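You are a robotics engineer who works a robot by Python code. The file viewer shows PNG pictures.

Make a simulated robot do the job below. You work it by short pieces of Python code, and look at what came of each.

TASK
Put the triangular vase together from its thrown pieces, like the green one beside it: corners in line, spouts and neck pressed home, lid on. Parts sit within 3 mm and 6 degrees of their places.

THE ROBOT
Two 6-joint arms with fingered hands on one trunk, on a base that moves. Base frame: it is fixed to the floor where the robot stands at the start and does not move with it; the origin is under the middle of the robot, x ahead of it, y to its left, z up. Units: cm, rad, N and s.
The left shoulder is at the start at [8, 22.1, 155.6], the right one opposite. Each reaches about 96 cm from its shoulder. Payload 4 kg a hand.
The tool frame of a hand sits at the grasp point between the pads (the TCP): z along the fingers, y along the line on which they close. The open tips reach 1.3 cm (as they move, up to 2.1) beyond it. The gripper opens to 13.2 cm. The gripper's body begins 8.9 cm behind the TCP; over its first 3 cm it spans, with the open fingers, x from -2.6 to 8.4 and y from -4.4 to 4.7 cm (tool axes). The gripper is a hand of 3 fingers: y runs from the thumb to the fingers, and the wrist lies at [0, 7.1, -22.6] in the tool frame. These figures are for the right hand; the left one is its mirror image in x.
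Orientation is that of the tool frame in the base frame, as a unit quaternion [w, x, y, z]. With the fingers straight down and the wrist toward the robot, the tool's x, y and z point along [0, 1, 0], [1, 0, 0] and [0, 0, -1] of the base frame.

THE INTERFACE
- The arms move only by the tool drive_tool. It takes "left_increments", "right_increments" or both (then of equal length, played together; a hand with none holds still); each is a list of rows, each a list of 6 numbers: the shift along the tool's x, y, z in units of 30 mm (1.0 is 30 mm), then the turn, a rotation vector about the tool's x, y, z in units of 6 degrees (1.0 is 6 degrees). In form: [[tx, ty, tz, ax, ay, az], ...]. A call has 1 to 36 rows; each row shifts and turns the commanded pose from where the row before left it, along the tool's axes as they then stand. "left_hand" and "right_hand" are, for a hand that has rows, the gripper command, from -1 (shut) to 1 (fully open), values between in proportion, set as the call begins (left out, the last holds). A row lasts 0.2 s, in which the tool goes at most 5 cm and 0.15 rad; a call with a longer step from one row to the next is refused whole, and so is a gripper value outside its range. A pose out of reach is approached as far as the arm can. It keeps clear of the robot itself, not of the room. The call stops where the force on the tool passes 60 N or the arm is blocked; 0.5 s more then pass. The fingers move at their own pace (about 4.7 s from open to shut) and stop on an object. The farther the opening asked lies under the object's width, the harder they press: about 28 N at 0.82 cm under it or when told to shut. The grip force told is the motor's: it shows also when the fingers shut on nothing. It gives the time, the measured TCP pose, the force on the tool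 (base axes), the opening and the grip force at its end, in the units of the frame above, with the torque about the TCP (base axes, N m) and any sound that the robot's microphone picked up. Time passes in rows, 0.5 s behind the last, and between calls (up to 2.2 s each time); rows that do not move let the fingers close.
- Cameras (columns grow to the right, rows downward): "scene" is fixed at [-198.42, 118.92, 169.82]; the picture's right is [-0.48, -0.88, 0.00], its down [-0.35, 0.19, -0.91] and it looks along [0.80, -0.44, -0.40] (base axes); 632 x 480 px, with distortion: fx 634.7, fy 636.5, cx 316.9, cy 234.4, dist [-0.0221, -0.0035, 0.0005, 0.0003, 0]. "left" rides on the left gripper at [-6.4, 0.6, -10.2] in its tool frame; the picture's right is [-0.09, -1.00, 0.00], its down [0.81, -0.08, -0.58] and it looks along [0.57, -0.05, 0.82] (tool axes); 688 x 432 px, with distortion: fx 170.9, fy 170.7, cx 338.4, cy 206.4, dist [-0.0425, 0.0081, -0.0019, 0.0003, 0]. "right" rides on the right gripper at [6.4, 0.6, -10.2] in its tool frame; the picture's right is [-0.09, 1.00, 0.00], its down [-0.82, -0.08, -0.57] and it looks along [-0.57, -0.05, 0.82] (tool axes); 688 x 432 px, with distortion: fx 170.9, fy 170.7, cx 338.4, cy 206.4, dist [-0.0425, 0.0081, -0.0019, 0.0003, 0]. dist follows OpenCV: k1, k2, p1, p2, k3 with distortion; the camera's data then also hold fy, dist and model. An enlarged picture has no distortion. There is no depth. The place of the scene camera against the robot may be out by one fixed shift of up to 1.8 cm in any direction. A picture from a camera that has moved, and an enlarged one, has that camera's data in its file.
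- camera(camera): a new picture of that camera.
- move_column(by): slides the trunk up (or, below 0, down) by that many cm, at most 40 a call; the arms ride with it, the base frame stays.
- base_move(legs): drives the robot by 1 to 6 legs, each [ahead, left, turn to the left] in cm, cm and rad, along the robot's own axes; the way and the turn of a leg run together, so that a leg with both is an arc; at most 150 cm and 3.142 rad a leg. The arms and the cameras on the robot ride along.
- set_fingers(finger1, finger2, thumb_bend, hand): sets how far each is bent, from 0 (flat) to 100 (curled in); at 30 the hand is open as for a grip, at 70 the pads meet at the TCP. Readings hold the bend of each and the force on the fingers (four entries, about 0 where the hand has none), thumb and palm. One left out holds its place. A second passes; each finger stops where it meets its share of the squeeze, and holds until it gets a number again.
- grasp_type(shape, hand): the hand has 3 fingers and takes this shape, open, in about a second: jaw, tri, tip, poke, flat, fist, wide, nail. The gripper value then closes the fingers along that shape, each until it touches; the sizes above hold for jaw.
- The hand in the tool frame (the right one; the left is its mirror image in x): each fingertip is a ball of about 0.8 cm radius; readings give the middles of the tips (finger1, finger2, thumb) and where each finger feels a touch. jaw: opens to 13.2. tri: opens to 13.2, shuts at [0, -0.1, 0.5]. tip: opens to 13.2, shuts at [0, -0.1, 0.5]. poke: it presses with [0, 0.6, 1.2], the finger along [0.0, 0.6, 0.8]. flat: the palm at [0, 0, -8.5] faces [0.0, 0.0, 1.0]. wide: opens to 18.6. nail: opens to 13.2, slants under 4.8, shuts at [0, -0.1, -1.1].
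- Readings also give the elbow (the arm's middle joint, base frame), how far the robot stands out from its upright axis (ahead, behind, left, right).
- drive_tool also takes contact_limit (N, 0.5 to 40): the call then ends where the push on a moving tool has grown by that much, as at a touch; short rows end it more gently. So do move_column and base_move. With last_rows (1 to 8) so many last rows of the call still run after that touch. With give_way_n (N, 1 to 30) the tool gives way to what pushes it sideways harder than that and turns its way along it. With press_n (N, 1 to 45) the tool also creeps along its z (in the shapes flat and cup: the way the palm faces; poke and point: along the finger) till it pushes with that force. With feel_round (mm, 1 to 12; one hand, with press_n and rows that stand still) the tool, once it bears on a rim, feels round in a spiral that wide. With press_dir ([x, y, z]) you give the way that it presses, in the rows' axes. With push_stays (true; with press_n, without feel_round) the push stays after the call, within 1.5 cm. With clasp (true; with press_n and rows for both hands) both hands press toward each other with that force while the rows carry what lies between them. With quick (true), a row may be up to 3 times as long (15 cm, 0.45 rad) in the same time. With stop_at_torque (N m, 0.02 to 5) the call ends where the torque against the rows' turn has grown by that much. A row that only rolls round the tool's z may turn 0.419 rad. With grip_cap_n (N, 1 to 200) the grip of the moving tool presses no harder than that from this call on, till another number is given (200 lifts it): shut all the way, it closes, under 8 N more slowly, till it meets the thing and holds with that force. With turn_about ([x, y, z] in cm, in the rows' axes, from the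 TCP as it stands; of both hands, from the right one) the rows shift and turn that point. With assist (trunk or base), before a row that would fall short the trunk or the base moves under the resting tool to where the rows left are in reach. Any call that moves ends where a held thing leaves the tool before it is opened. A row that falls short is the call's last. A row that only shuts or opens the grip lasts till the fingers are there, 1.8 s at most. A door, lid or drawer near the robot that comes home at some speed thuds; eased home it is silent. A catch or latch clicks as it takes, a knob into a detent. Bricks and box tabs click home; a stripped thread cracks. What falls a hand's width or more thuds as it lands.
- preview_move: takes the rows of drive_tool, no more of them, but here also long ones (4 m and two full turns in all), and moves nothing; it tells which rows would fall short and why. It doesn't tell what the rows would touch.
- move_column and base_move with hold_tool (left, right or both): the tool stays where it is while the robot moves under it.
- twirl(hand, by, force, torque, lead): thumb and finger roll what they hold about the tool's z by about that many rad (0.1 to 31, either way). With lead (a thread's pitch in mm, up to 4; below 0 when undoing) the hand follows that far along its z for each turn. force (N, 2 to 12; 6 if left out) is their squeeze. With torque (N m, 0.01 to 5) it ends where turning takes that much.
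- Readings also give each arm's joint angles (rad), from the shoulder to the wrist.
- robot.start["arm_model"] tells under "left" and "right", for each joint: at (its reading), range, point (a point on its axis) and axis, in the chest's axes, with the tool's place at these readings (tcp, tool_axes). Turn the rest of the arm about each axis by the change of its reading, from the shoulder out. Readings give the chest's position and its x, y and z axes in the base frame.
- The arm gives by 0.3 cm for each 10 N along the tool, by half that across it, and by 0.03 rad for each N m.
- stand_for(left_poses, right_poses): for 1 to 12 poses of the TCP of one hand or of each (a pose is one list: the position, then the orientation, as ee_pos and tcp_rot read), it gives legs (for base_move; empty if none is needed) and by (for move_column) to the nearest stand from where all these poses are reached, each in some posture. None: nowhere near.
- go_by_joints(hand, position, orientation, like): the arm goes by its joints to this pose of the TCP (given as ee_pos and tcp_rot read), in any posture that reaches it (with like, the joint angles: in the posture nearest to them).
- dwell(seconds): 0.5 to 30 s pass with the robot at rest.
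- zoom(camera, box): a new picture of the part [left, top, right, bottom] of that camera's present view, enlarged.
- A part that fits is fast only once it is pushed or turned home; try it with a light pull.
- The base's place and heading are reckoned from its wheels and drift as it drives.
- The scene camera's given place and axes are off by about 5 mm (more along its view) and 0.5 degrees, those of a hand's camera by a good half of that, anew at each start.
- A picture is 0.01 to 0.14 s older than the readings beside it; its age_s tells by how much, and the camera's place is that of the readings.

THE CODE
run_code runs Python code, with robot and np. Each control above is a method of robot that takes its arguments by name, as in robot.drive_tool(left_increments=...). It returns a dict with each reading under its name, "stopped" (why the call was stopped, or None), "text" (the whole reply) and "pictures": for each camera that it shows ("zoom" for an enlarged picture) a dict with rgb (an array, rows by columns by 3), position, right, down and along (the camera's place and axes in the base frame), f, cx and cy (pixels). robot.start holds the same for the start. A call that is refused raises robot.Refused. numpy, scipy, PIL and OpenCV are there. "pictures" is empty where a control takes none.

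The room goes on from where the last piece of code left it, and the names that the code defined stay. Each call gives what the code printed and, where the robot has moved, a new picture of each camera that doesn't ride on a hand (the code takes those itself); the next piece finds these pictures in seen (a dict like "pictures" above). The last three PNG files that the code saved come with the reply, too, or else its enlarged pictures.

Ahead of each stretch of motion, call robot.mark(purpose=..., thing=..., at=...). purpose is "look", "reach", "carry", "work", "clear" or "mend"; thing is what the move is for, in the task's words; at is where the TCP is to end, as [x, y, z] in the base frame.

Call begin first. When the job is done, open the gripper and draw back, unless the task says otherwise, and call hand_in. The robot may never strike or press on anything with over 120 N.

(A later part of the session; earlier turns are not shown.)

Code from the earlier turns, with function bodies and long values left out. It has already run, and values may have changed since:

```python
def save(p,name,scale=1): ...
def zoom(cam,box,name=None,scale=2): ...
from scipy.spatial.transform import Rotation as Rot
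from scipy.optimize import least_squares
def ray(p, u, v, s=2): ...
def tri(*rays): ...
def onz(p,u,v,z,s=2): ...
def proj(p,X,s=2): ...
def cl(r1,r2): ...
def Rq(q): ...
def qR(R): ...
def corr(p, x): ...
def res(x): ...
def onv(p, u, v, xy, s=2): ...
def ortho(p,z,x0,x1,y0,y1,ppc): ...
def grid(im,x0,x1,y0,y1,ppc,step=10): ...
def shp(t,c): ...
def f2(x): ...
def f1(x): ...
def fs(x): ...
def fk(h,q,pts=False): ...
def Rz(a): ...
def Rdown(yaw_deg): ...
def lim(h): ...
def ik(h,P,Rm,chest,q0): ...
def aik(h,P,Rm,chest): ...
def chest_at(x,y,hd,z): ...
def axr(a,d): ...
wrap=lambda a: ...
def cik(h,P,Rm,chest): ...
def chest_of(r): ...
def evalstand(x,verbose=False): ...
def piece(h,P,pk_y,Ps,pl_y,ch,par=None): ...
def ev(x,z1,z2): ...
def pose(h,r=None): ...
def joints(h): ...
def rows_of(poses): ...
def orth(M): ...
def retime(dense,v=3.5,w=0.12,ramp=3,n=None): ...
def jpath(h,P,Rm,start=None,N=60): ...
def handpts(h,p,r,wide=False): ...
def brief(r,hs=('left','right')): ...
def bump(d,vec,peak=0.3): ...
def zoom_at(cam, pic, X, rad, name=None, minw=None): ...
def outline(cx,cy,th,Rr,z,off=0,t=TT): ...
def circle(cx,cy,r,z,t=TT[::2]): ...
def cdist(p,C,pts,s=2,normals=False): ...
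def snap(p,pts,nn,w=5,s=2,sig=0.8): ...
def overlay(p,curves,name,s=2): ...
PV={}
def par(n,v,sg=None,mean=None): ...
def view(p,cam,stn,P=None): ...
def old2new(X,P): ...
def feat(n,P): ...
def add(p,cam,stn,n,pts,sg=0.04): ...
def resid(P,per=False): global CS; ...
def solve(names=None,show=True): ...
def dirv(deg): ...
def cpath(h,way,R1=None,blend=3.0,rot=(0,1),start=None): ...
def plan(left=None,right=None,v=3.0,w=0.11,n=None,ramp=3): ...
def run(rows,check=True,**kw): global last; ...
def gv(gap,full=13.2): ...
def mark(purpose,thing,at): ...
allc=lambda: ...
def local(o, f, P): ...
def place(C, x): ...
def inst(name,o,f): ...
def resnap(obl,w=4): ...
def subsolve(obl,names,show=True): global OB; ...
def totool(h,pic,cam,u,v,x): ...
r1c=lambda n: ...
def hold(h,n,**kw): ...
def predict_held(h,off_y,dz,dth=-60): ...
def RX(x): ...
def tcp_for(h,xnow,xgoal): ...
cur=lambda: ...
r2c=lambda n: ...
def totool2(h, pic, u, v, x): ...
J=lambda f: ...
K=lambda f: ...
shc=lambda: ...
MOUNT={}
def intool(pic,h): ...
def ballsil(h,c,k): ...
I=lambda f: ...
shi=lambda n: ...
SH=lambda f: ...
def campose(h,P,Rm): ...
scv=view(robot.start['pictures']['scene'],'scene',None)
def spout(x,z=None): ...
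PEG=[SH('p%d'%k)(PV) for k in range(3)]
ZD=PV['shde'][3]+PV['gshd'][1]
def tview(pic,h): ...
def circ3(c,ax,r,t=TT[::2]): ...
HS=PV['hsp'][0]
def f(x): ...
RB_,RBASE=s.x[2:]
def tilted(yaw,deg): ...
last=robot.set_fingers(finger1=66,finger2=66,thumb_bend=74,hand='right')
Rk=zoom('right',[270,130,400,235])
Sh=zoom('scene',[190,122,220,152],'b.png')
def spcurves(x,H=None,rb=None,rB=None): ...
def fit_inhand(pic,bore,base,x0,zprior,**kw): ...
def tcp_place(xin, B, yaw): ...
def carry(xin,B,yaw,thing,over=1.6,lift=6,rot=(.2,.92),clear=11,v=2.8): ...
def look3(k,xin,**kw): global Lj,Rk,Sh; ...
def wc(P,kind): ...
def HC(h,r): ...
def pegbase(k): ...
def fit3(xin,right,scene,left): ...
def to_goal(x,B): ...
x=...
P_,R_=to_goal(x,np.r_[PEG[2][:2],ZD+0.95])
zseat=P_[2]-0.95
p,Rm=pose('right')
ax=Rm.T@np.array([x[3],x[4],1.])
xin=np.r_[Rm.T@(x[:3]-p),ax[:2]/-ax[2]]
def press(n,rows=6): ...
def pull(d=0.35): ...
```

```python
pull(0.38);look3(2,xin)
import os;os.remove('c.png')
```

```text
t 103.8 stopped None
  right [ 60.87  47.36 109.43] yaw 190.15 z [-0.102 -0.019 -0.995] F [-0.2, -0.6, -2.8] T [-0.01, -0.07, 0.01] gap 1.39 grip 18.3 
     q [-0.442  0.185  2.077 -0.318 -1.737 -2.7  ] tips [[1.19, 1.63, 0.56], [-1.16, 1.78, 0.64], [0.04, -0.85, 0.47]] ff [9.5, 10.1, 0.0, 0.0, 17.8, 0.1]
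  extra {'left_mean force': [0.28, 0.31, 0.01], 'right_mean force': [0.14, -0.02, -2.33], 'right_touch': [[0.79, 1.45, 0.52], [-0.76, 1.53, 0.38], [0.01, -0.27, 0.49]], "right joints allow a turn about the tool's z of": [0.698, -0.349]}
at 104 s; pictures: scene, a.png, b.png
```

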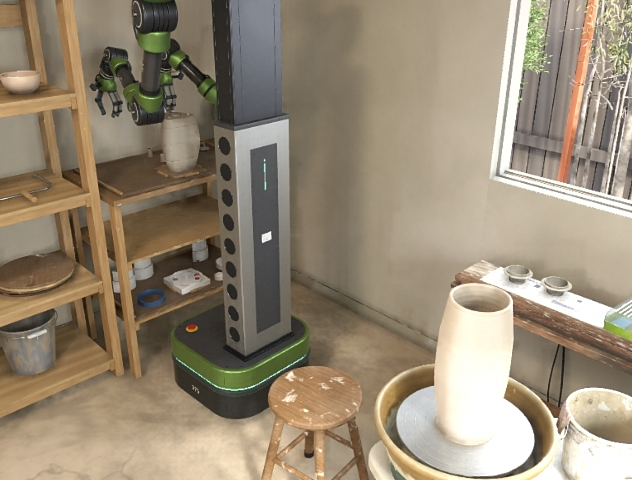

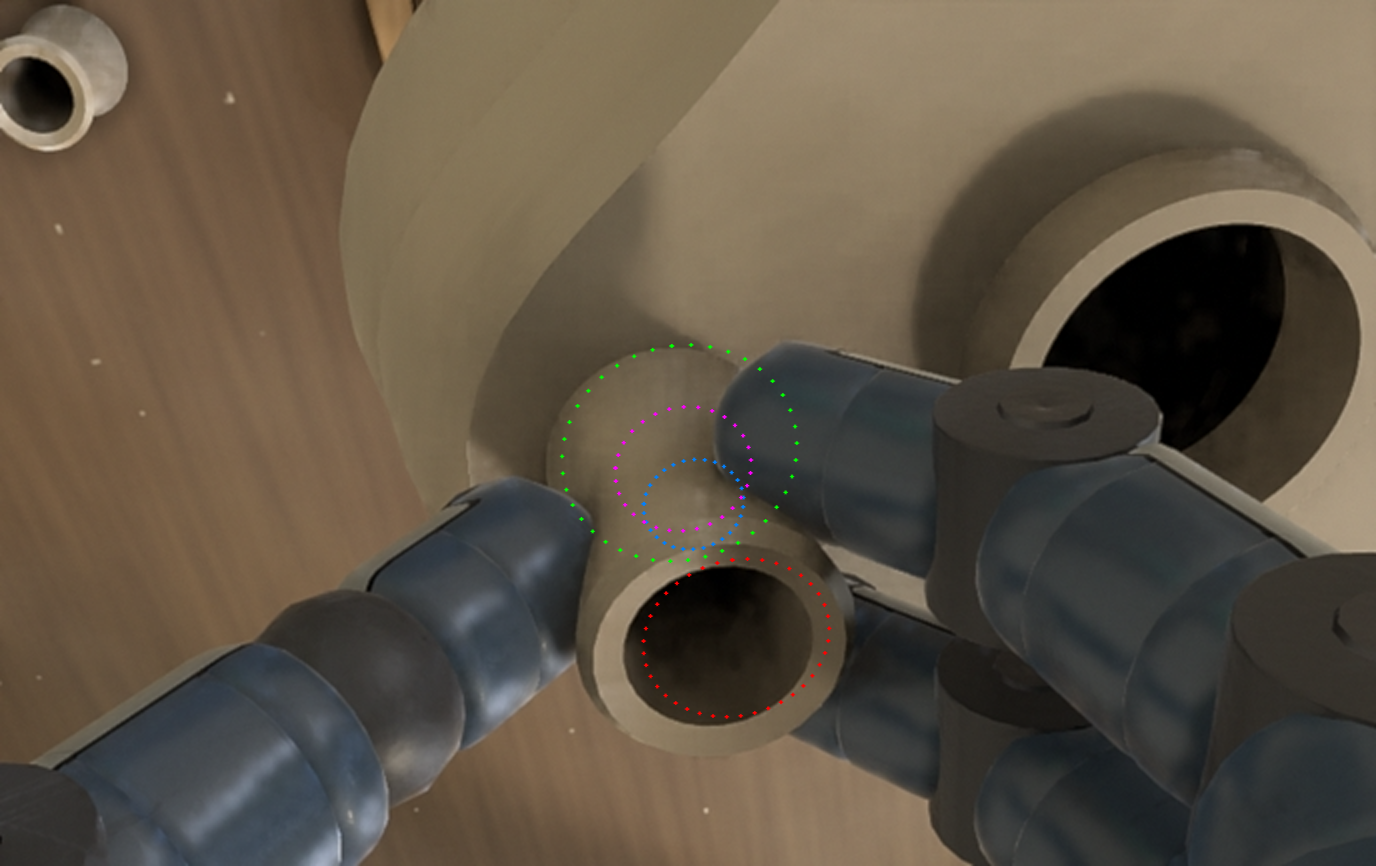

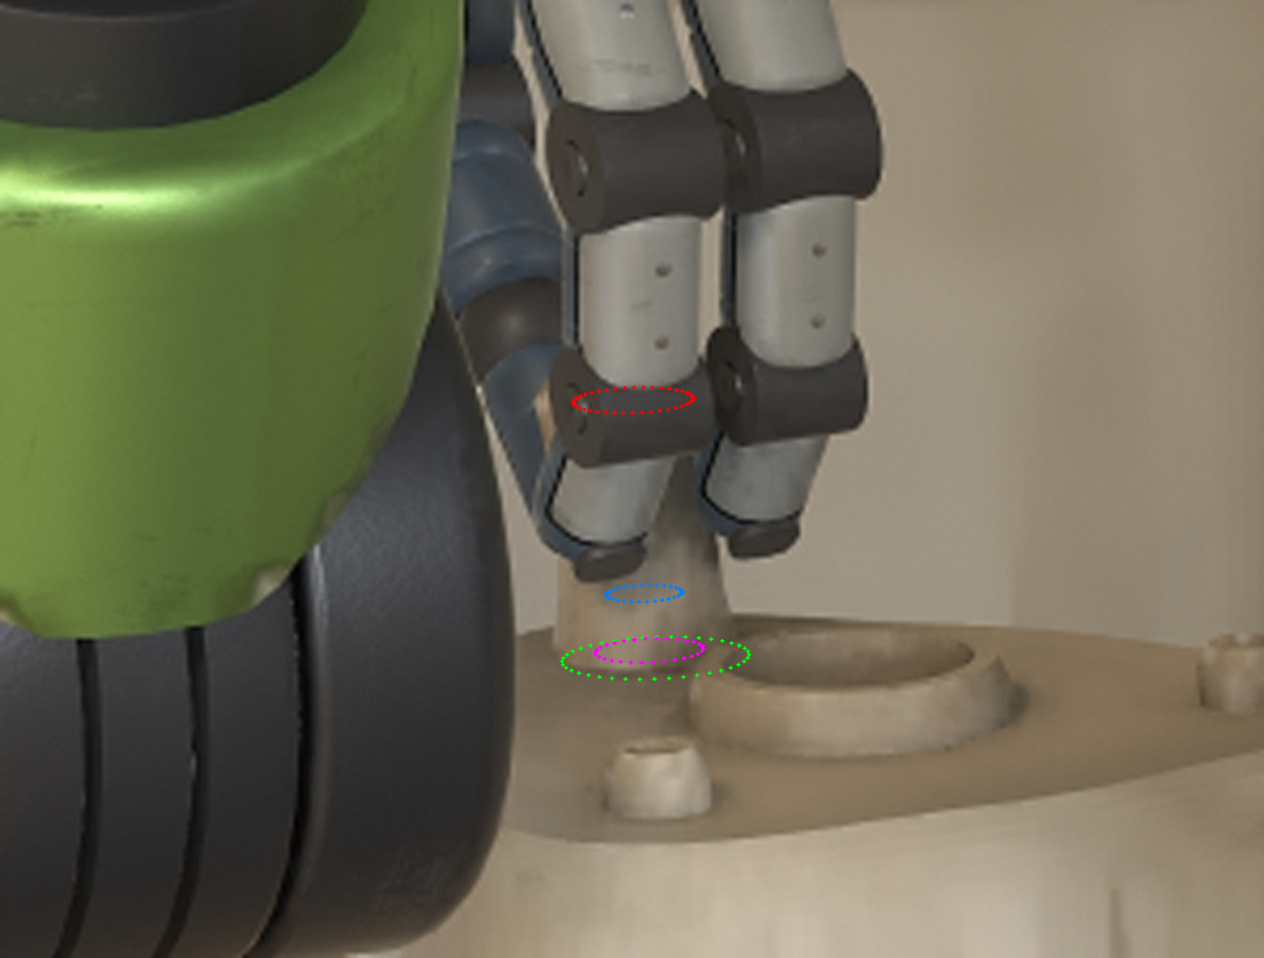

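```python
def release(f=58,t=62):
    global last
    last=robot.set_fingers(finger1=f,finger2=f,thumb_bend=t,hand='right');brief(last,['right'])
    return max(last['right_finger forces'])<1
def grasp_pose(xy,yaw,tilt,h=2.2,y=0.7):
    Rm=tilted(yaw,tilt);return np.r_[xy,PV['zb'][0]+h]-Rm@[0,y,.5],Rm
for yaw in (186,192,197):
    for tl in (0,2,3): print(yaw,tl,cik('right',*grasp_pose(PV['B'],yaw,tl),chest_of(last)))
def look_pick(xy,rad=(RB_,RBASE),H=HS,box=[275,115,405,220]):
    global Rk
    Rk=zoom('right',box);q=view(Rk,'right',None);z=PV['zb'][0]
    t=np.linspace(0,2*np.pi,25)[:-1];x=np.array(xy,float)
    for w in (16,8,4):
        C=circle(*x,rad[0],z+H);pts=proj(q,circle(*x,rad[0],z+H,t));pts,ok,gm=snap(Rk,pts,cdist(q,C,pts,normals=True),w=w);pts=pts[ok]
        s=least_squares(lambda x:cdist(q,circle(*x,rad[0],z+H),pts),x,loss='cauchy',f_scale=.02);x=s.x
    print('seen at',x,'off',x-xy,'median res',np.median(np.abs(s.fun)),len(pts))
    overlay(q,[circle(*x,rad[0],z+H)[::3],circle(*x,rad[1],z)[::3]],'a.png')
    # correct for the difference between the camera's and the tool's reading
    p,Rm=pose('right');return x+(p+Rm@MOUNT['right']['position']-Rk['position'])[:2]
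Pg,Rg=grasp_pose(PV['B'],194,2)
mark('clear','first spout',Pg+[0,0,3.5])
if release():
    p,Rm=pose('right');mark('reach','second spout',Pg)
    run(plan(right=cpath('right',[p+[0,0,4.2],[69,49.3,p[2]+3],Pg+[-1.5,0,9],Pg+[0,0,3.3]],Rg,blend=[1.5,4,3],rot=(.15,.8)),v=2.8))
    b=look_pick(PV['B']);Sh=zoom('scene',[158,96,206,132],'b.png')
```

```text
186 0 (array([-0.275,  0.685,  0.548, -0.511, -0.66 , -2.342]), np.float64(0.19820233826958267))
186 2 (array([-0.268,  0.735,  0.46 , -0.489, -0.648, -2.353]), np.float64(0.10995272160723435))
186 3 (array([-0.265,  0.769,  0.398, -0.484, -0.634, -2.352]), np.float64(0.04798669623595725))
192 0 (array([-0.264,  0.666,  0.584, -0.408, -0.626, -2.517]), np.float64(0.23356646807673875))
192 2 (array([-0.259,  0.714,  0.5  , -0.388, -0.621, -2.529]), np.float64(0.15032252040613858))
192 3 (array([-0.257,  0.744,  0.446, -0.381, -0.611, -2.531]), np.float64(0.09556907005823928))
197 0 (array([-0.255,  0.654,  0.604, -0.311, -0.603, -2.672]), np.float64(0.25437020899454976))
197 2 (array([-0.251,  0.702,  0.523, -0.295, -0.601, -2.683]), np.float64(0.17323976556853238))
197 3 (array([-0.249,  0.731,  0.471, -0.289, -0.594, -2.685]), np.float64(0.12127433504828461))
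t 104.9 stopped None
  right [ 60.78  47.35 109.48] yaw 190.09 z [-0.102 -0.016 -0.995] F [0.1, 0.4, -0.2] T [-0.01, 0.04, 0.02] gap 3.87 grip 0.1 
     q [-0.442  0.187  2.075 -0.316 -1.738 -2.7  ] tips [[1.21, 2.95, 0.45], [-1.26, 2.98, 0.49], [0.02, -2.24, 0.38]] ff [0.0, 0.0, 0.0, 0.0, 0.0, 0.0]
  extra {'left_mean force': [0.21, -0.34, -0.17], 'right_mean force': [0.0, -0.03, -0.6]}
right 17 rows; min margin 0.18 max joint step 0.14
t 108.7 stopped None
  right [82.03 52.15 89.27] yaw 194.05 z [-0.041 -0.014 -0.999] F [0.5, 0.6, 0.1] T [-0.02, 0.03, -0.04] gap 3.81 grip 0.1 
     q [-0.257  0.606  0.808 -0.279 -0.803 -2.683] tips [[1.27, 2.86, 0.51], [-1.16, 2.98, 0.54], [0.02, -2.24, 0.38]] ff [0.0, 0.0, 0.0, 0.0, 0.0, 0.0]
  extra {"right joints allow a turn about the tool's z of": [0.698, -0.175]}
seen at [81.239 51.924] off [-0.029 -0.037] median res 0.002398795580694606 24
at 109 s; pictures: scene, a.png, b.png
```

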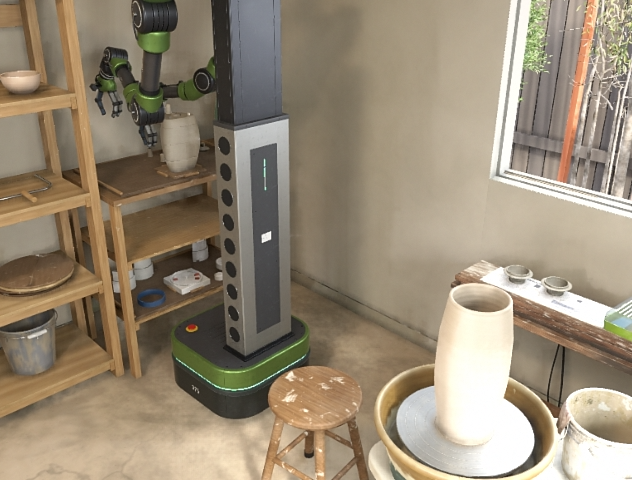

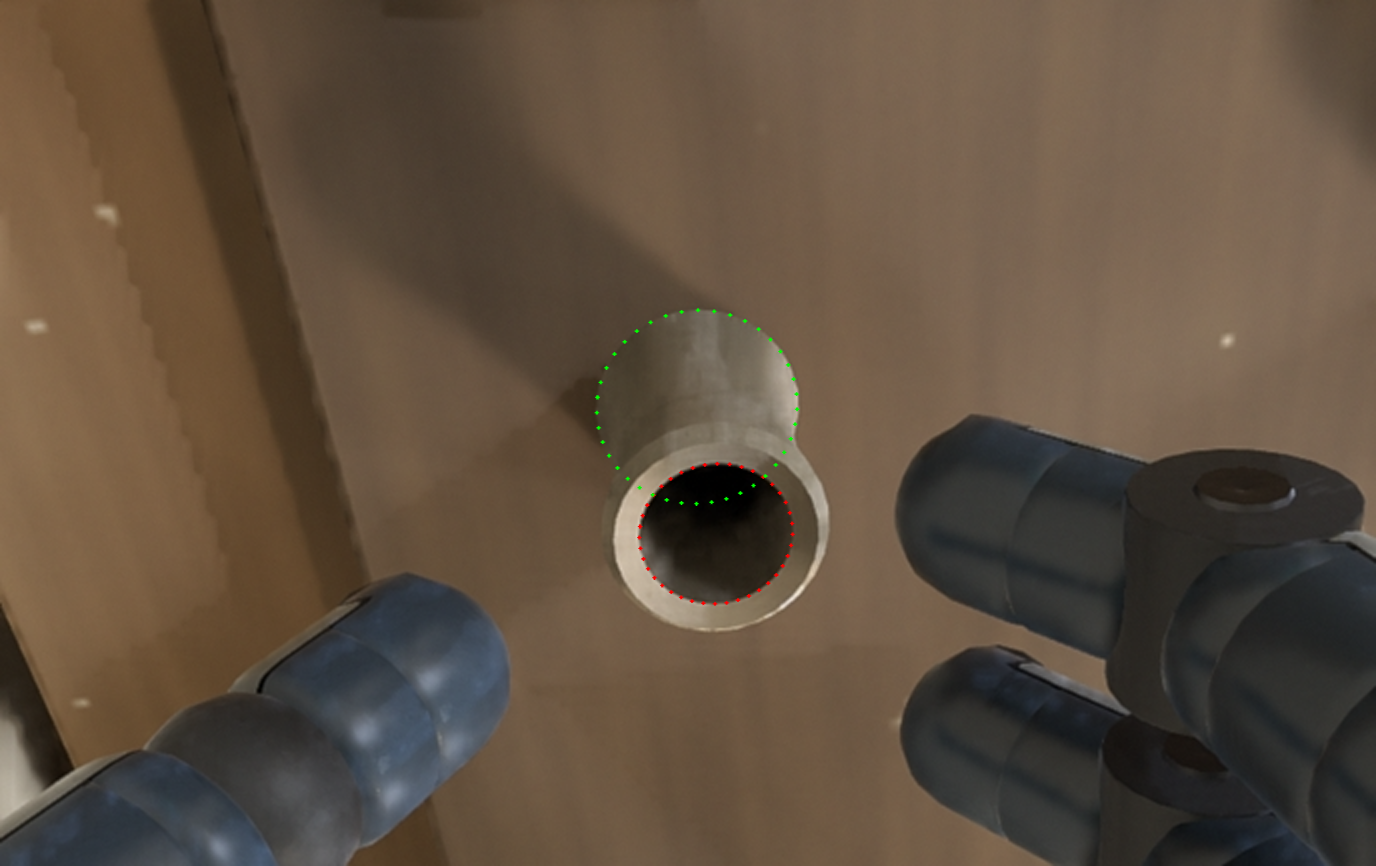

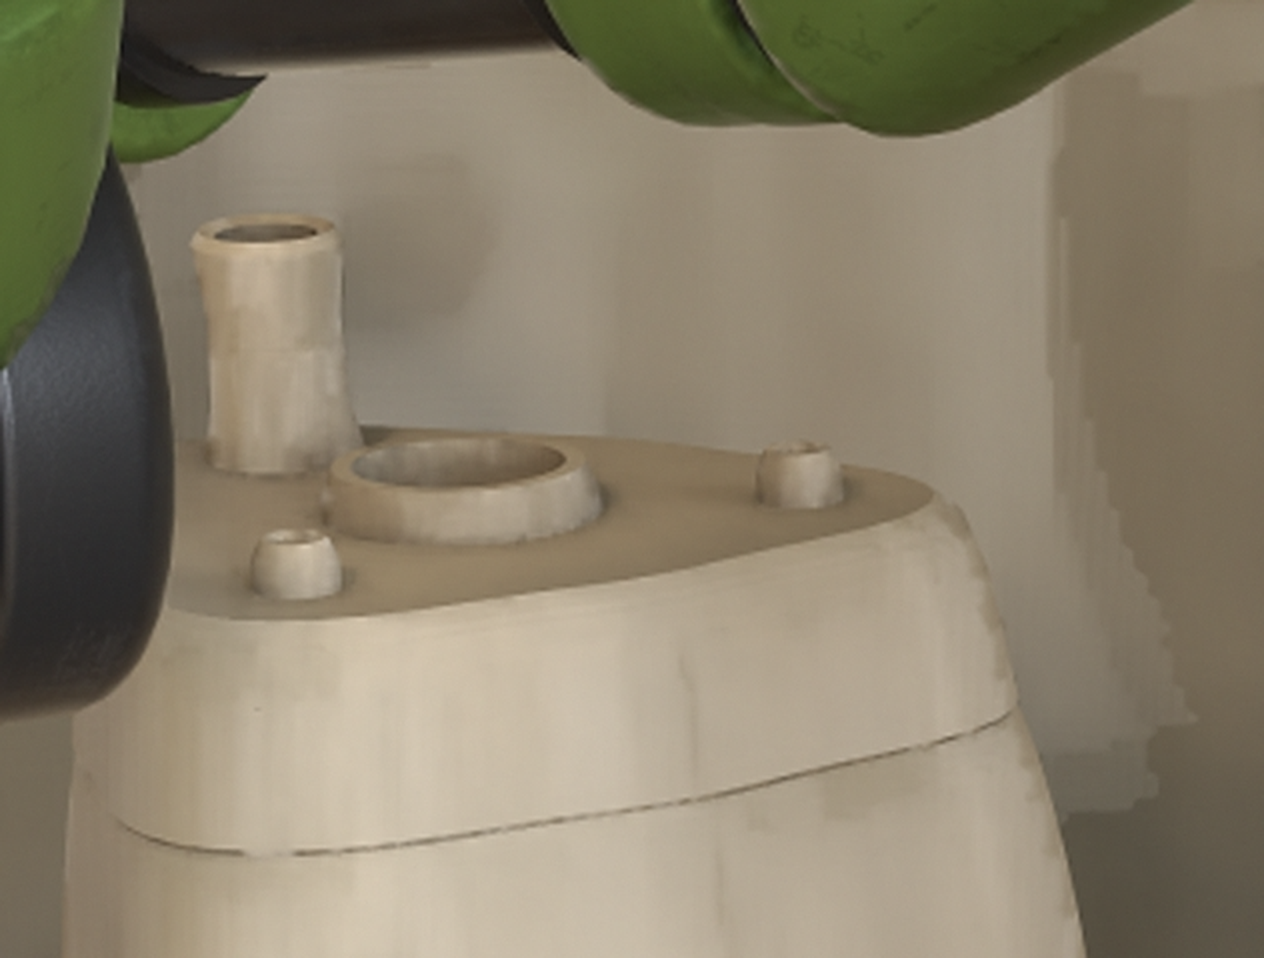

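```python
ch=chest_of(last)
def armpts(h,q):
    P=fk(h,q,True)[2];return ch[0]+P@ch[1].T
Pa=armpts('right',joints('right'));print(Pa,last['right_elbow'])
def seg(a,b,n=30): return np.linspace(a,b,n)
Sa=zoom('scene',[135,50,225,150]);overlay(view(Sa,'scene',None),[seg(Pa[2],Pa[3],12),seg(Pa[3],Pa[4],24),seg(Pa[4],Pa[5],8)],'b.png')
La=robot.camera(camera='left')['pictures']['left'];overlay(view(La,'left','n11'),[seg(Pa[2],Pa[3],12),seg(Pa[3],Pa[4],24),seg(Pa[4],Pa[5],8)],'c.png')
Pl_=armpts('left',joints('left'));Sb=zoom('scene',[90,35,180,130]);overlay(view(Sb,'scene',None),[seg(Pl_[2],Pl_[3],12),seg(Pl_[3],Pl_[4],24),seg(Pl_[4],Pl_[5],8)],'a.png')
print('cm/px',(Pa[4]-scv['position'])@scv['along']/2/Sa['f'],(Pl_[4]-scv['position'])@scv['along']/2/Sb['f'])
```

```text
[[ 27.147  19.418 160.471]
 [ 27.151  19.426 150.111]
 [ 47.741  32.696 121.464]
 [ 56.336  38.229 116.016]
 [ 75.651  50.663 112.387]
 [ 79.806  51.687 106.844]] [47.47, 32.8, 121.42]
cm/px 0.044880652033803474 0.03856210892988293
at 109 s; pictures: b.png, c.png, a.png
```

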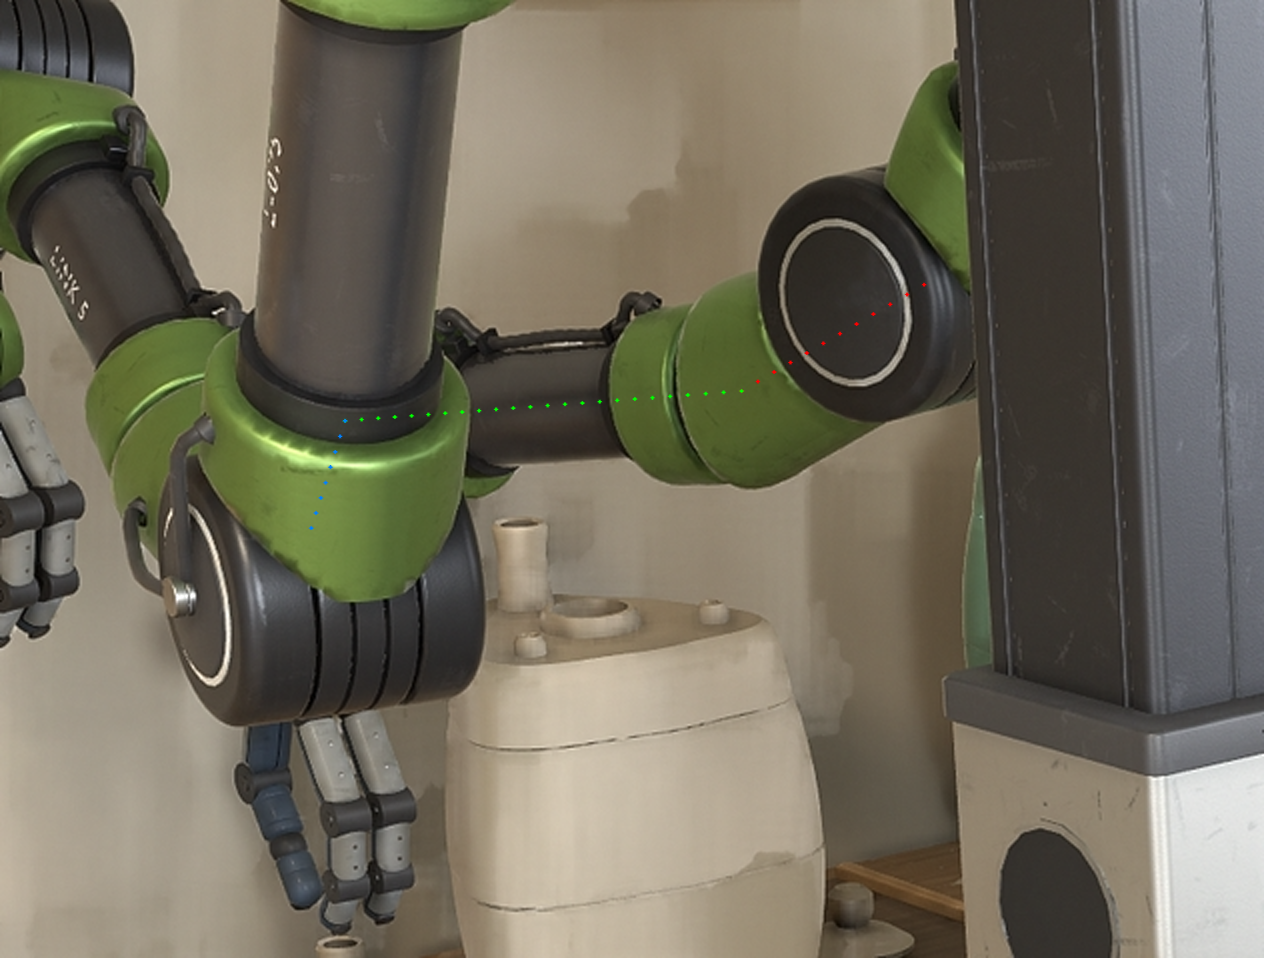

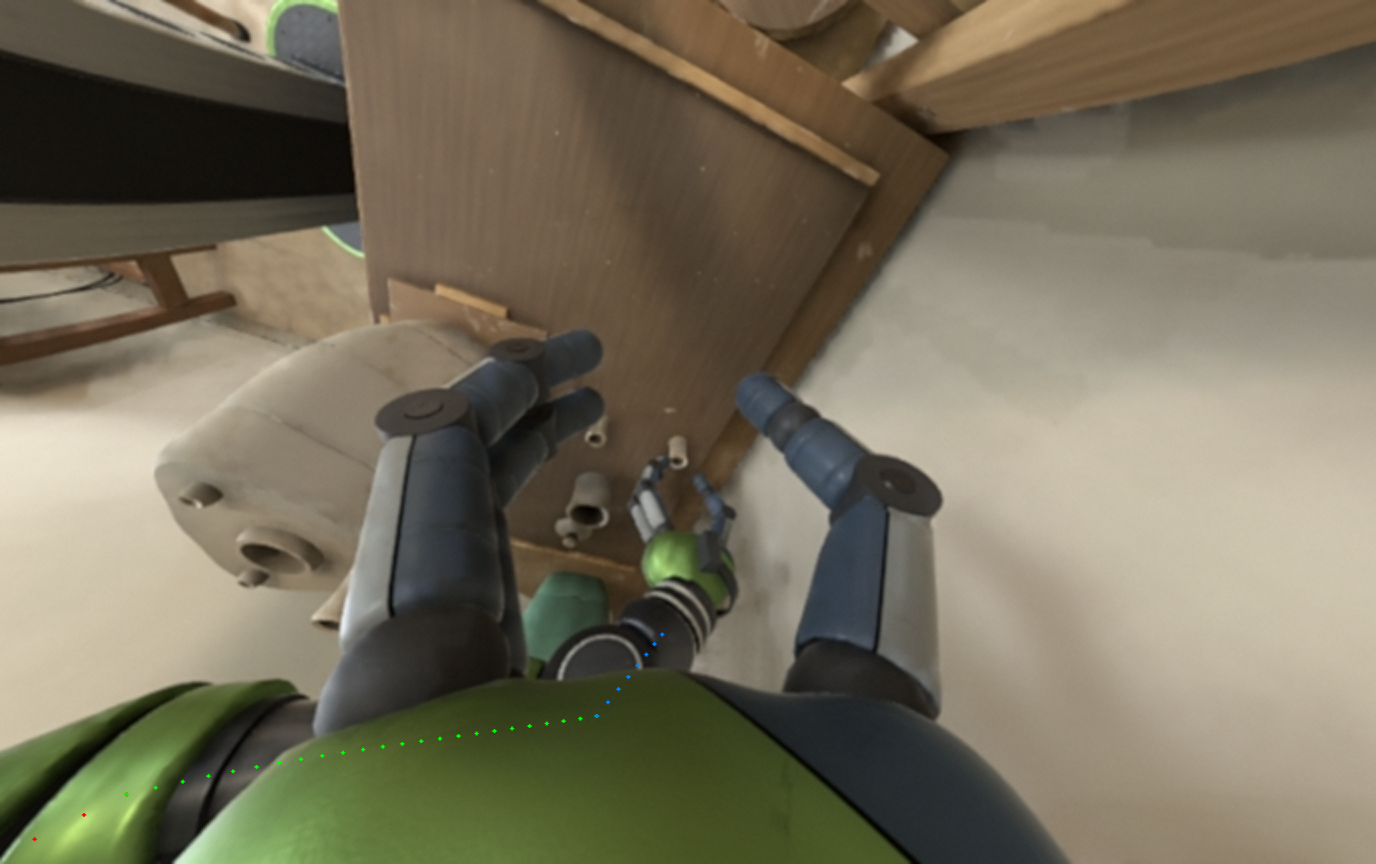

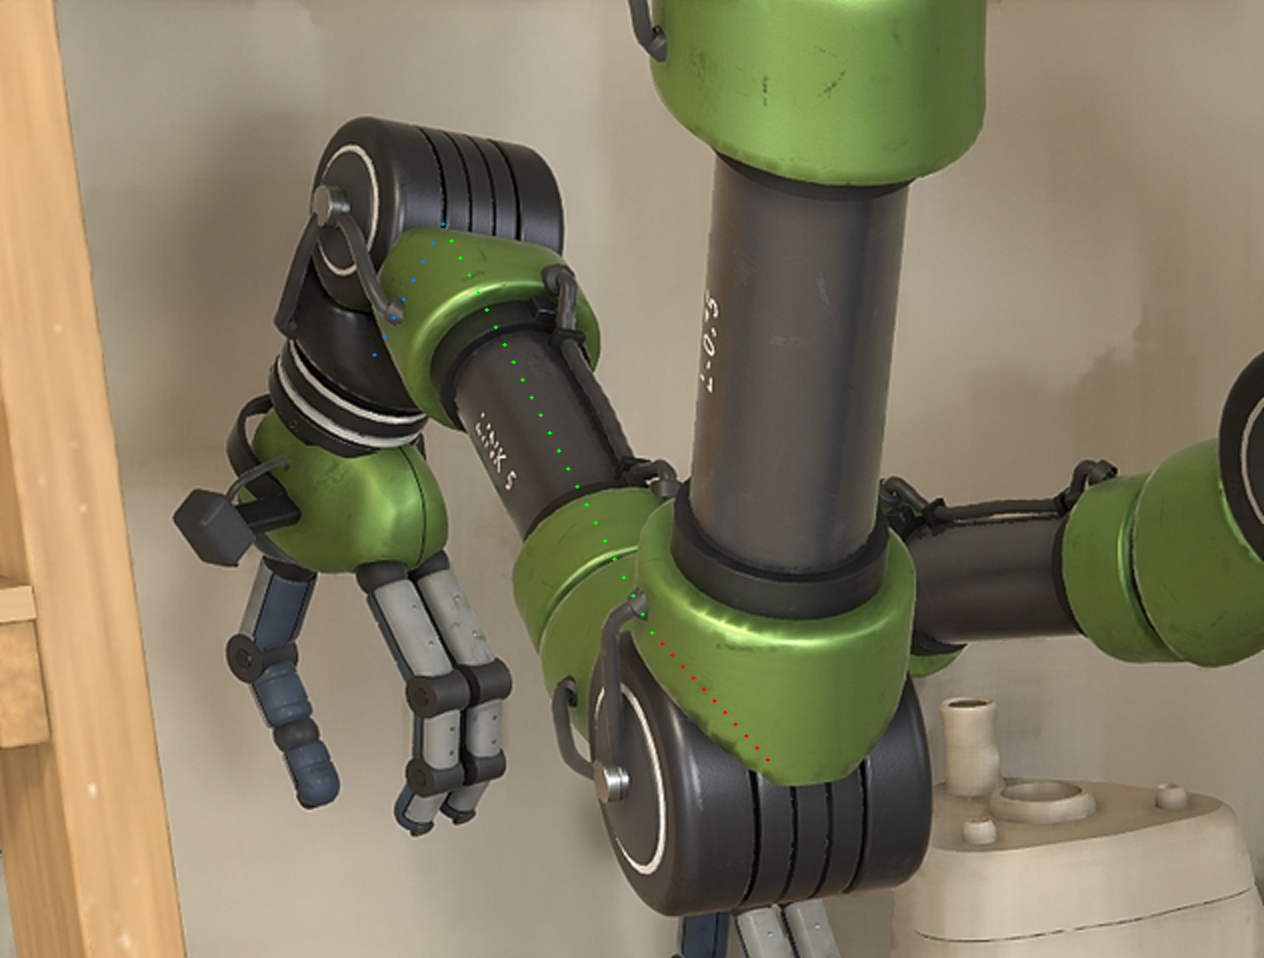

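```python
from scipy.spatial import cKDTree
def vasecloud(sp=(2,),neck=False):
    c=PV['shde'];C=[outline(c[0],c[1],c[2],Rr,z)[::3] for Rr,z in [(6.7,89.7),(7.3,93),(7.7,96.9),(7.5,100),(7,103.5),(6.6,105.5),(6.13,ZD),(4,ZD)]]
    for k in range(3):
        C+=[circle(*PEG[k][:2],1.25,ZD+h)[::6] for h in (1,2,2.8,HS)] if k in sp else [circle(*PEG[k][:2],.7,ZD+.8)[::6]]
    if neck: C+=[circle(c[0],c[1],3,ZD+h)[::4] for h in (2,4,5.4)]
    return cKDTree(np.vstack(C))
def clearance(h,P,Rm,ch,tree,hand=True):
    q,m=cik(h,P,Rm,ch);A=ch[0]+fk(h,q,True)[2]@ch[1].T;s=1 if h=='right' else -1
    parts=[(A[2:3],6.8),(seg(A[2],A[3],8),4.8),(seg(A[3],A[4],20),4.0),(A[4:5],5.3),(seg(A[4],P+Rm@[0,0,-13],8),3.8),([P+Rm@[0,0,-12]],4.7),([P+Rm@[7.2*s,.6,-10.5]],2)]
    return min(tree.query(np.array(p))[0].min()-r for p,r in parts),m
T=vasecloud();Pg,Rg=grasp_pose(b,194,2)
print('now',clearance('right',*pose('right'),ch,T),'grasp B',clearance('right',Pg,Rg,ch,T))
def grasp_pose2(xy,yaw,tx,ty,h=2.2,y=0.7):
    Rm=tilted(yaw,tx)@Rot.from_rotvec([0,-np.radians(ty),0]).as_matrix();return np.r_[xy,PV['zb'][0]+h]-Rm@[0,y,.5],Rm
for yaw,ty in ((199,0),(199,3),(197,5)): print('B',yaw,ty,clearance('right',*grasp_pose2(b,yaw,2,ty),ch,T))
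T2=vasecloud((0,2))
for dz in (0,5,7):
    c2=(ch[0]+[0,0,dz],ch[1])
    for tx in (3,6):
        print('C dz',dz,'tx',tx,[(ty,np.round(max(clearance('right',*grasp_pose2(PV['C'],yaw,tx,ty),c2,T2)+(yaw,) for yaw in (185,190,195,200) if cik('right',*grasp_pose2(PV['C'],yaw,tx,ty),c2)[1]>.08 or yaw==185),2).tolist()) for ty in (0,4,8,12,16)])
    T3=vasecloud((0,1,2),True)
    print('  neck',[(yaw,np.round(clearance('right',np.r_[PV['neck'],88],Rdown(yaw),c2,T3),2).tolist()) for yaw in (165,175,185)],'lid',[(yaw,np.round(clearance('right',np.r_[PV['lid'],86.6],Rdown(yaw),c2,T3),2).tolist()) for yaw in (150,170)])
```

```text
now (np.float64(2.423308348652295), np.float64(0.3218481612594668)) grasp B (np.float64(1.8640674605243381), np.float64(0.20251326551829874))
B 199 0 (np.float64(2.0657880572020755), np.float64(0.21958780613289408))
B 199 3 (np.float64(2.6875486726171127), np.float64(0.18177232249684838))
B 197 5 (np.float64(2.9939420542086683), np.float64(0.2071307417673891))
C dz 0 tx 3 [(0, [-1.32, 0.2, 200.0]), (4, [-0.94, 0.16, 200.0]), (8, [-0.36, 0.12, 200.0]), (12, [0.0, 0.21, 195.0]), (16, [0.79, 0.16, 195.0])]
C dz 0 tx 6 [(0, [-0.94, 0.18, 200.0]), (4, [-0.49, 0.15, 200.0]), (8, [0.07, 0.11, 200.0]), (12, [0.43, 0.2, 195.0]), (16, [1.15, 0.15, 195.0])]
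  neck [(165, [2.95, 0.7]), (175, [3.65, 0.49]), (185, [4.37, 0.25])] lid [(150, [8.4, 0.8]), (170, [9.6, 0.36])]
C dz 5 tx 3 [(0, [-1.19, 0.26, 200.0]), (4, [0.18, 0.19, 200.0]), (8, [0.77, 0.12, 200.0]), (12, [1.06, 0.21, 195.0]), (16, [1.83, 0.13, 195.0])]
C dz 5 tx 6 [(0, [-0.9, 0.23, 200.0]), (4, [0.42, 0.17, 200.0]), (8, [1.37, 0.11, 200.0]), (12, [1.66, 0.19, 195.0]), (16, [2.34, 0.13, 195.0])]
  neck [(165, [3.4, 0.76]), (175, [4.01, 0.57]), (185, [4.74, 0.31])] lid [(150, [9.13, 0.71]), (170, [10.41, 0.43])]
C dz 7 tx 3 [(0, [-1.18, 0.29, 200.0]), (4, [0.17, 0.21, 200.0]), (8, [1.14, 0.13, 200.0]), (12, [1.45, 0.21, 195.0]), (16, [2.14, 0.11, 195.0])]
C dz 7 tx 6 [(0, [-0.8, 0.26, 200.0]), (4, [0.48, 0.19, 200.0]), (8, [1.81, 0.11, 200.0]), (12, [2.12, 0.19, 195.0]), (16, [2.75, 0.11, 195.0])]
  neck [(165, [3.78, 0.67]), (175, [4.33, 0.61]), (185, [5.02, 0.34])] lid [(150, [9.38, 0.61]), (170, [10.59, 0.48])]
at 109 s; pictures: none, as the robot has not moved
```

```python
Pg,Rg=grasp_pose(b,195,2)
run(plan(right=cpath('right',[Pg+[0,0,2.3],Pg],Rg,rot=(0,.4),blend=.5),n=6,ramp=2),contact_limit=5)
b2=look_pick(b,box=[275,130,405,235]);p,Rm=pose('right');cin=Rm.T@(np.r_[b2,PV['zb'][0]+2.2]-p);print('in tool',cin)
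if last['stopped'] is None and abs(cin[0])<.16 and abs(cin[1]-.7)<.25:
    last=robot.set_fingers(finger1=66,finger2=66,thumb_bend=74,hand='right');brief(last,['right'])
    Rk=zoom('right',[275,130,405,235],'b.png')
```

```text
right 6 rows; min margin 0.21 max joint step 0.06
t 110.8 stopped None
  right [81.92 51.94 86.12] yaw 194.95 z [-0.03  -0.012 -0.999] F [-0.3, -0.7, 0.2] T [-0.05, -0.03, -0.02] gap 3.81 grip 0.0 
     q [-0.255  0.651  0.625 -0.318 -0.656 -2.644] tips [[1.27, 2.86, 0.51], [-1.16, 2.98, 0.54], [0.02, -2.24, 0.38]] ff [0.0, 0.1, 0.0, 0.0, 0.0, 0.1]
  extra {"right joints allow a turn about the tool's z of": [0.349, -0.175]}
seen at [81.366 51.787] off [-0.013 -0.013] median res 0.008920115066957918 12
in tool [0.069 0.695 0.559]
t 111.7 stopped None
  right [82.04 52.01 86.27] yaw 194.95 z [-0.03  -0.012 -0.999] F [0.2, 0.4, 2.9] T [0.02, 0.06, -0.04] gap 1.52 grip 13.6 
     q [-0.253  0.651  0.63  -0.316 -0.66  -2.648] tips [[1.19, 2.0, 0.71], [-1.2, 2.22, 0.79], [-0.01, -0.79, 0.3]] ff [5.6, 8.2, 0.0, 0.0, 13.2, 0.1]
  extra {'left_mean force': [0.21, -0.14, -0.23], 'right_mean force': [0.16, 0.22, 1.04], 'right_touch': [[0.78, 1.47, 0.72], [-0.81, 1.71, 0.68], [-0.18, -0.15, 0.52]]}
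at 112 s; pictures: scene, a.png, b.png
```

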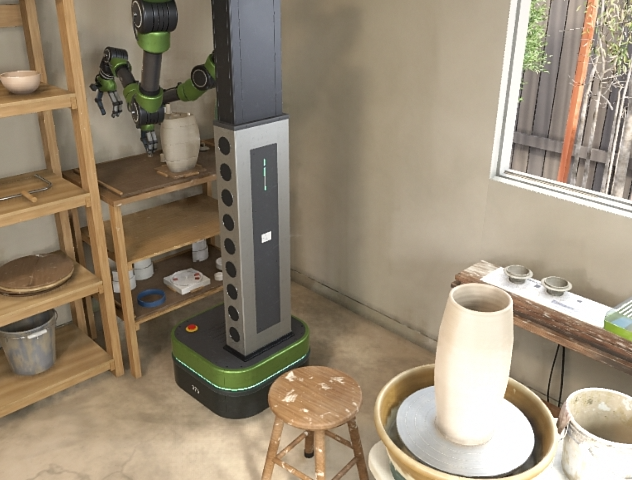

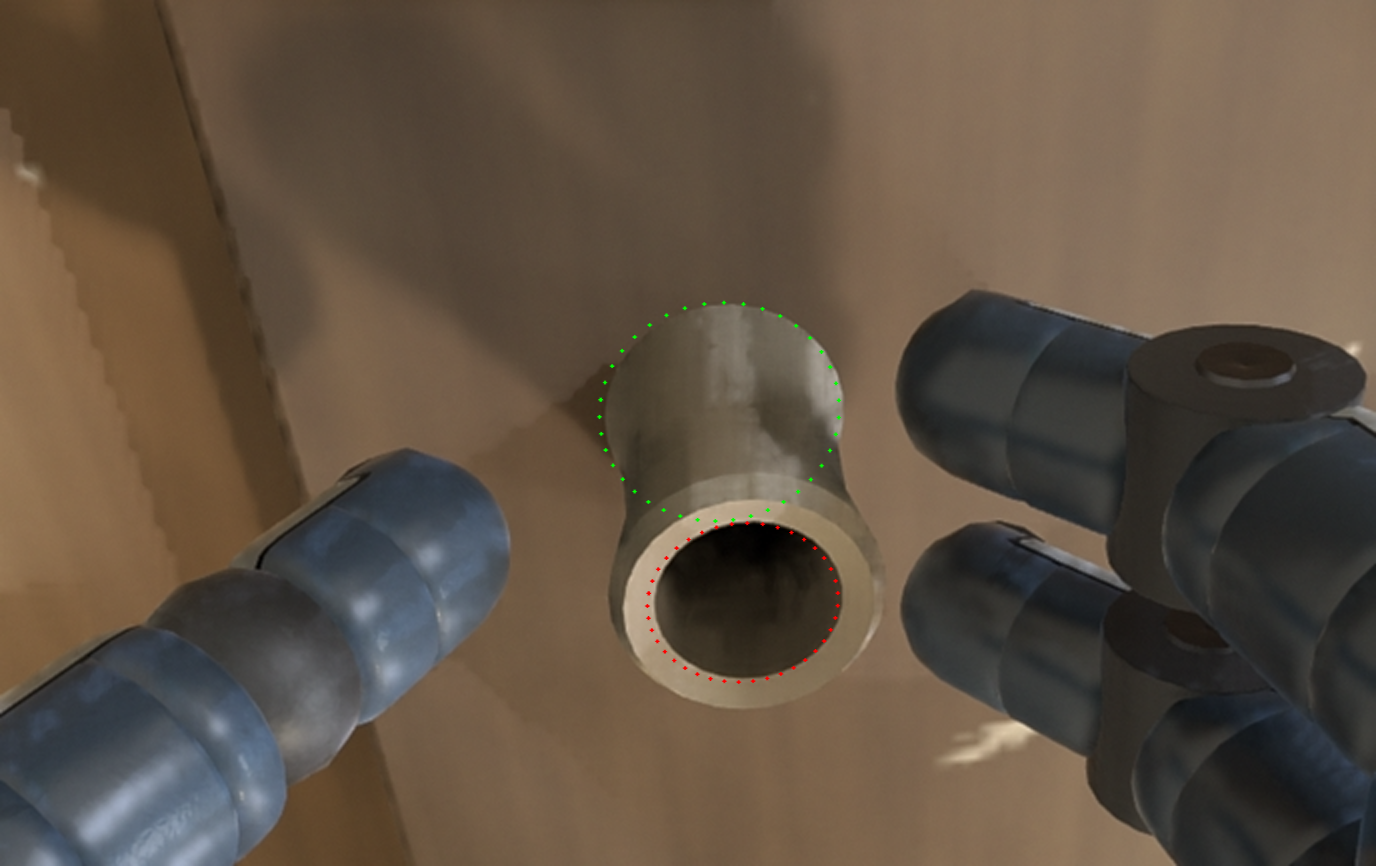

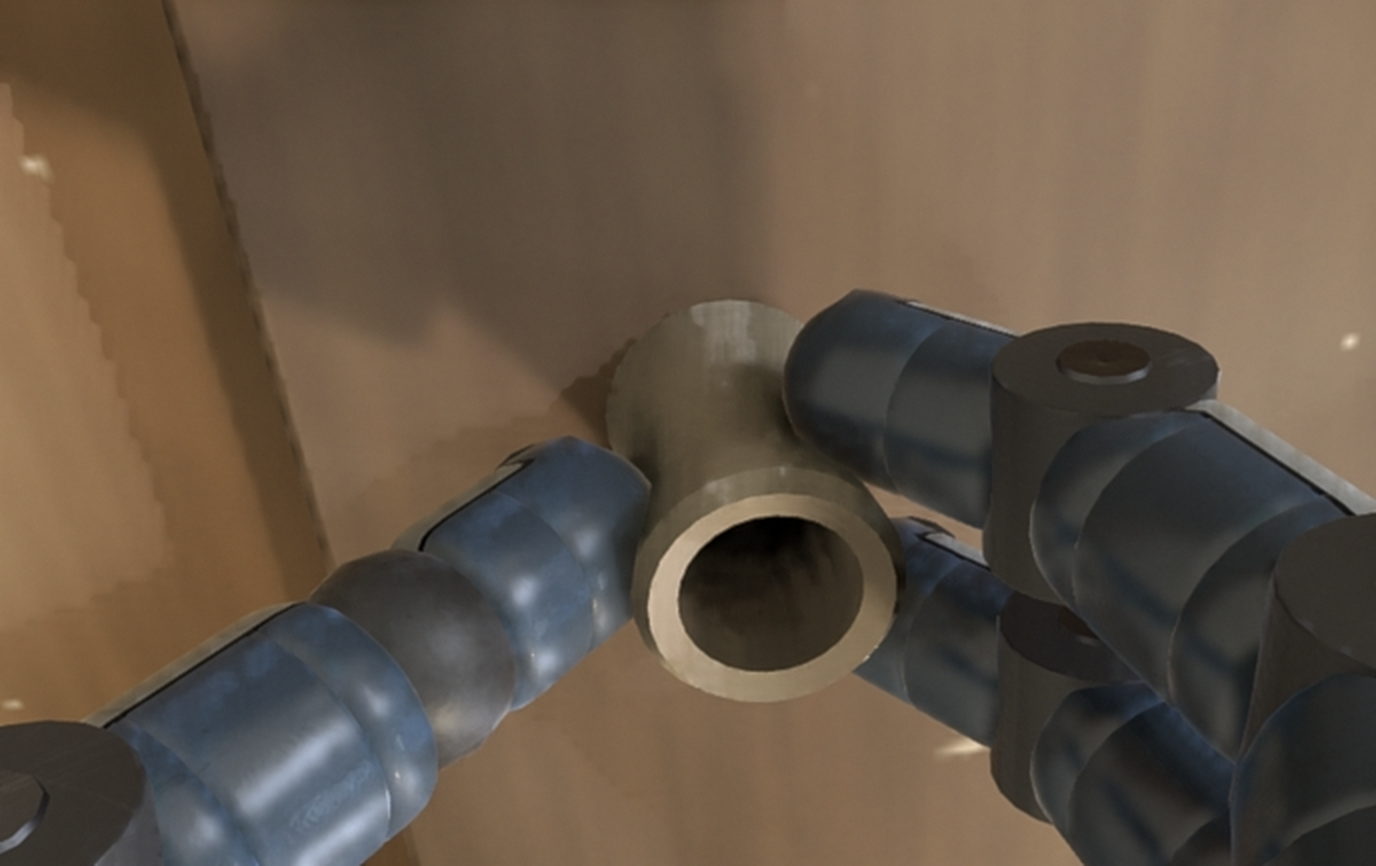

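```python
xin=fit_inhand(Rk,[(780,516),(725,529),(690,560),(679,600),(700,647),(760,670),(820,655),(855,620),(861,570),(835,533)],[(735,300),(690,307),(645,335),(615,378),(775,307),(800,321)],[0,.6,2.7,0,.08],2.75)
mark('carry','second spout',tcp_place(xin,np.r_[PEG[0][:2],ZD],200)[0])
last=robot.move_column(by=6.5);brief(last,['right']);ch=chest_of(last)
def auto_inhand(x0,box=[275,130,405,235],arc=(-70,25),**kw):
    global Rk
    Rk=zoom('right',box);q=tview(Rk,'right');x=np.array(x0)
    for w in (12,6,3):
        a,b_,ax=spcurves(x,**kw);pa=proj(q,a[:-1:5]);pa,ok,_=snap(Rk,pa,cdist(q,a,pa,normals=True),w=w);pa=pa[ok]
        an=np.degrees(np.arctan2(*(b_-x[:3])[:,1::-1].T));pb=proj(q,b_[(an>arc[0])&(an<arc[1])][::2]);pb,ok,_=snap(Rk,pb,cdist(q,b_,pb,normals=True),w=w);pb=pb[ok]
        def f(x):
            a,b_,_=spcurves(x,**kw);return np.r_[cdist(q,a,pa)/.007,cdist(q,b_,pb)/.012,(x[2]-x0[2])/.06]
        x=least_squares(f,x,loss='soft_l1').x
    print('in hand',x,np.degrees(x[3:]));return x
xin=auto_inhand(xin)
def pathclear(d,tree): return np.round(min(clearance('right',*a,ch,tree)[0] for a in d[::4]),2)
P_,R_=tcp_place(xin,np.r_[PEG[0][:2],ZD+1.5],200);p,Rm=pose('right')
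d=cpath('right',[p+[0,0,3],[68,52.5,P_[2]+3.3],[55,51,P_[2]+3.3],P_+[0,0,1.2],P_],R_,blend=[2,5,3,1],rot=(.3,.9));c=pathclear(d,T);print('clear',c)
if c>1.5 and np.abs(xin[3:]).max()<.25:
    run(plan(right=d,v=2.8,w=.09));look3(0,xin)
    Lj=zoom('left',[60,160,230,290]);overlay(view(Lj,'left','n11'),shi('shde'),'c.png')
```

```text
in hand [-0.01   0.68   2.806 -0.003  0.086] tilt deg [-0.154  4.939] res 0.8798899594882489
t 113.1 stopped None
  right [82.03 51.99 92.65] yaw 194.96 z [-0.029 -0.005 -1.   ] F [0.0, 0.7, 0.4] T [0.03, -0.01, -0.01] gap 1.52 grip 13.5 
     q [-0.251  0.646  0.632 -0.311 -0.653 -2.649] tips [[1.19, 2.0, 0.71], [-1.2, 2.22, 0.79], [-0.01, -0.79, 0.3]] ff [5.9, 7.9, 0.1, 0.0, 12.7, 0.1]
  extra {'right_touch': [[0.82, 1.58, 0.72], [-0.79, 1.89, 0.69], [-0.21, -0.17, 0.46]]}
in hand [ 0.019  0.656  2.844 -0.011  0.103] [-0.652  5.911]
clear 6.61
right 19 rows; min margin 0.21 max joint step 0.17
t 117.4 stopped None
  right [ 52.08  49.81 111.25] yaw 200.01 z [-0.1   -0.025 -0.995] F [0.1, 0.3, 0.2] T [-0.04, 0.01, 0.0] gap 1.52 grip 13.0 
     q [-0.639  0.01   2.133 -0.318 -1.627 -2.635] tips [[1.19, 2.0, 0.71], [-1.2, 2.22, 0.79], [-0.01, -0.79, 0.3]] ff [6.0, 7.8, 0.1, 0.1, 12.6, 0.1]
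  extra {'right_touch': [[0.82, 1.59, 0.65], [-0.81, 1.85, 0.67], [-0.24, -0.2, 0.49]], "right joints allow a turn about the tool's z of": [0.698, -0.349]}
at 117 s; pictures: scene, a.png, b.png, c.png
```

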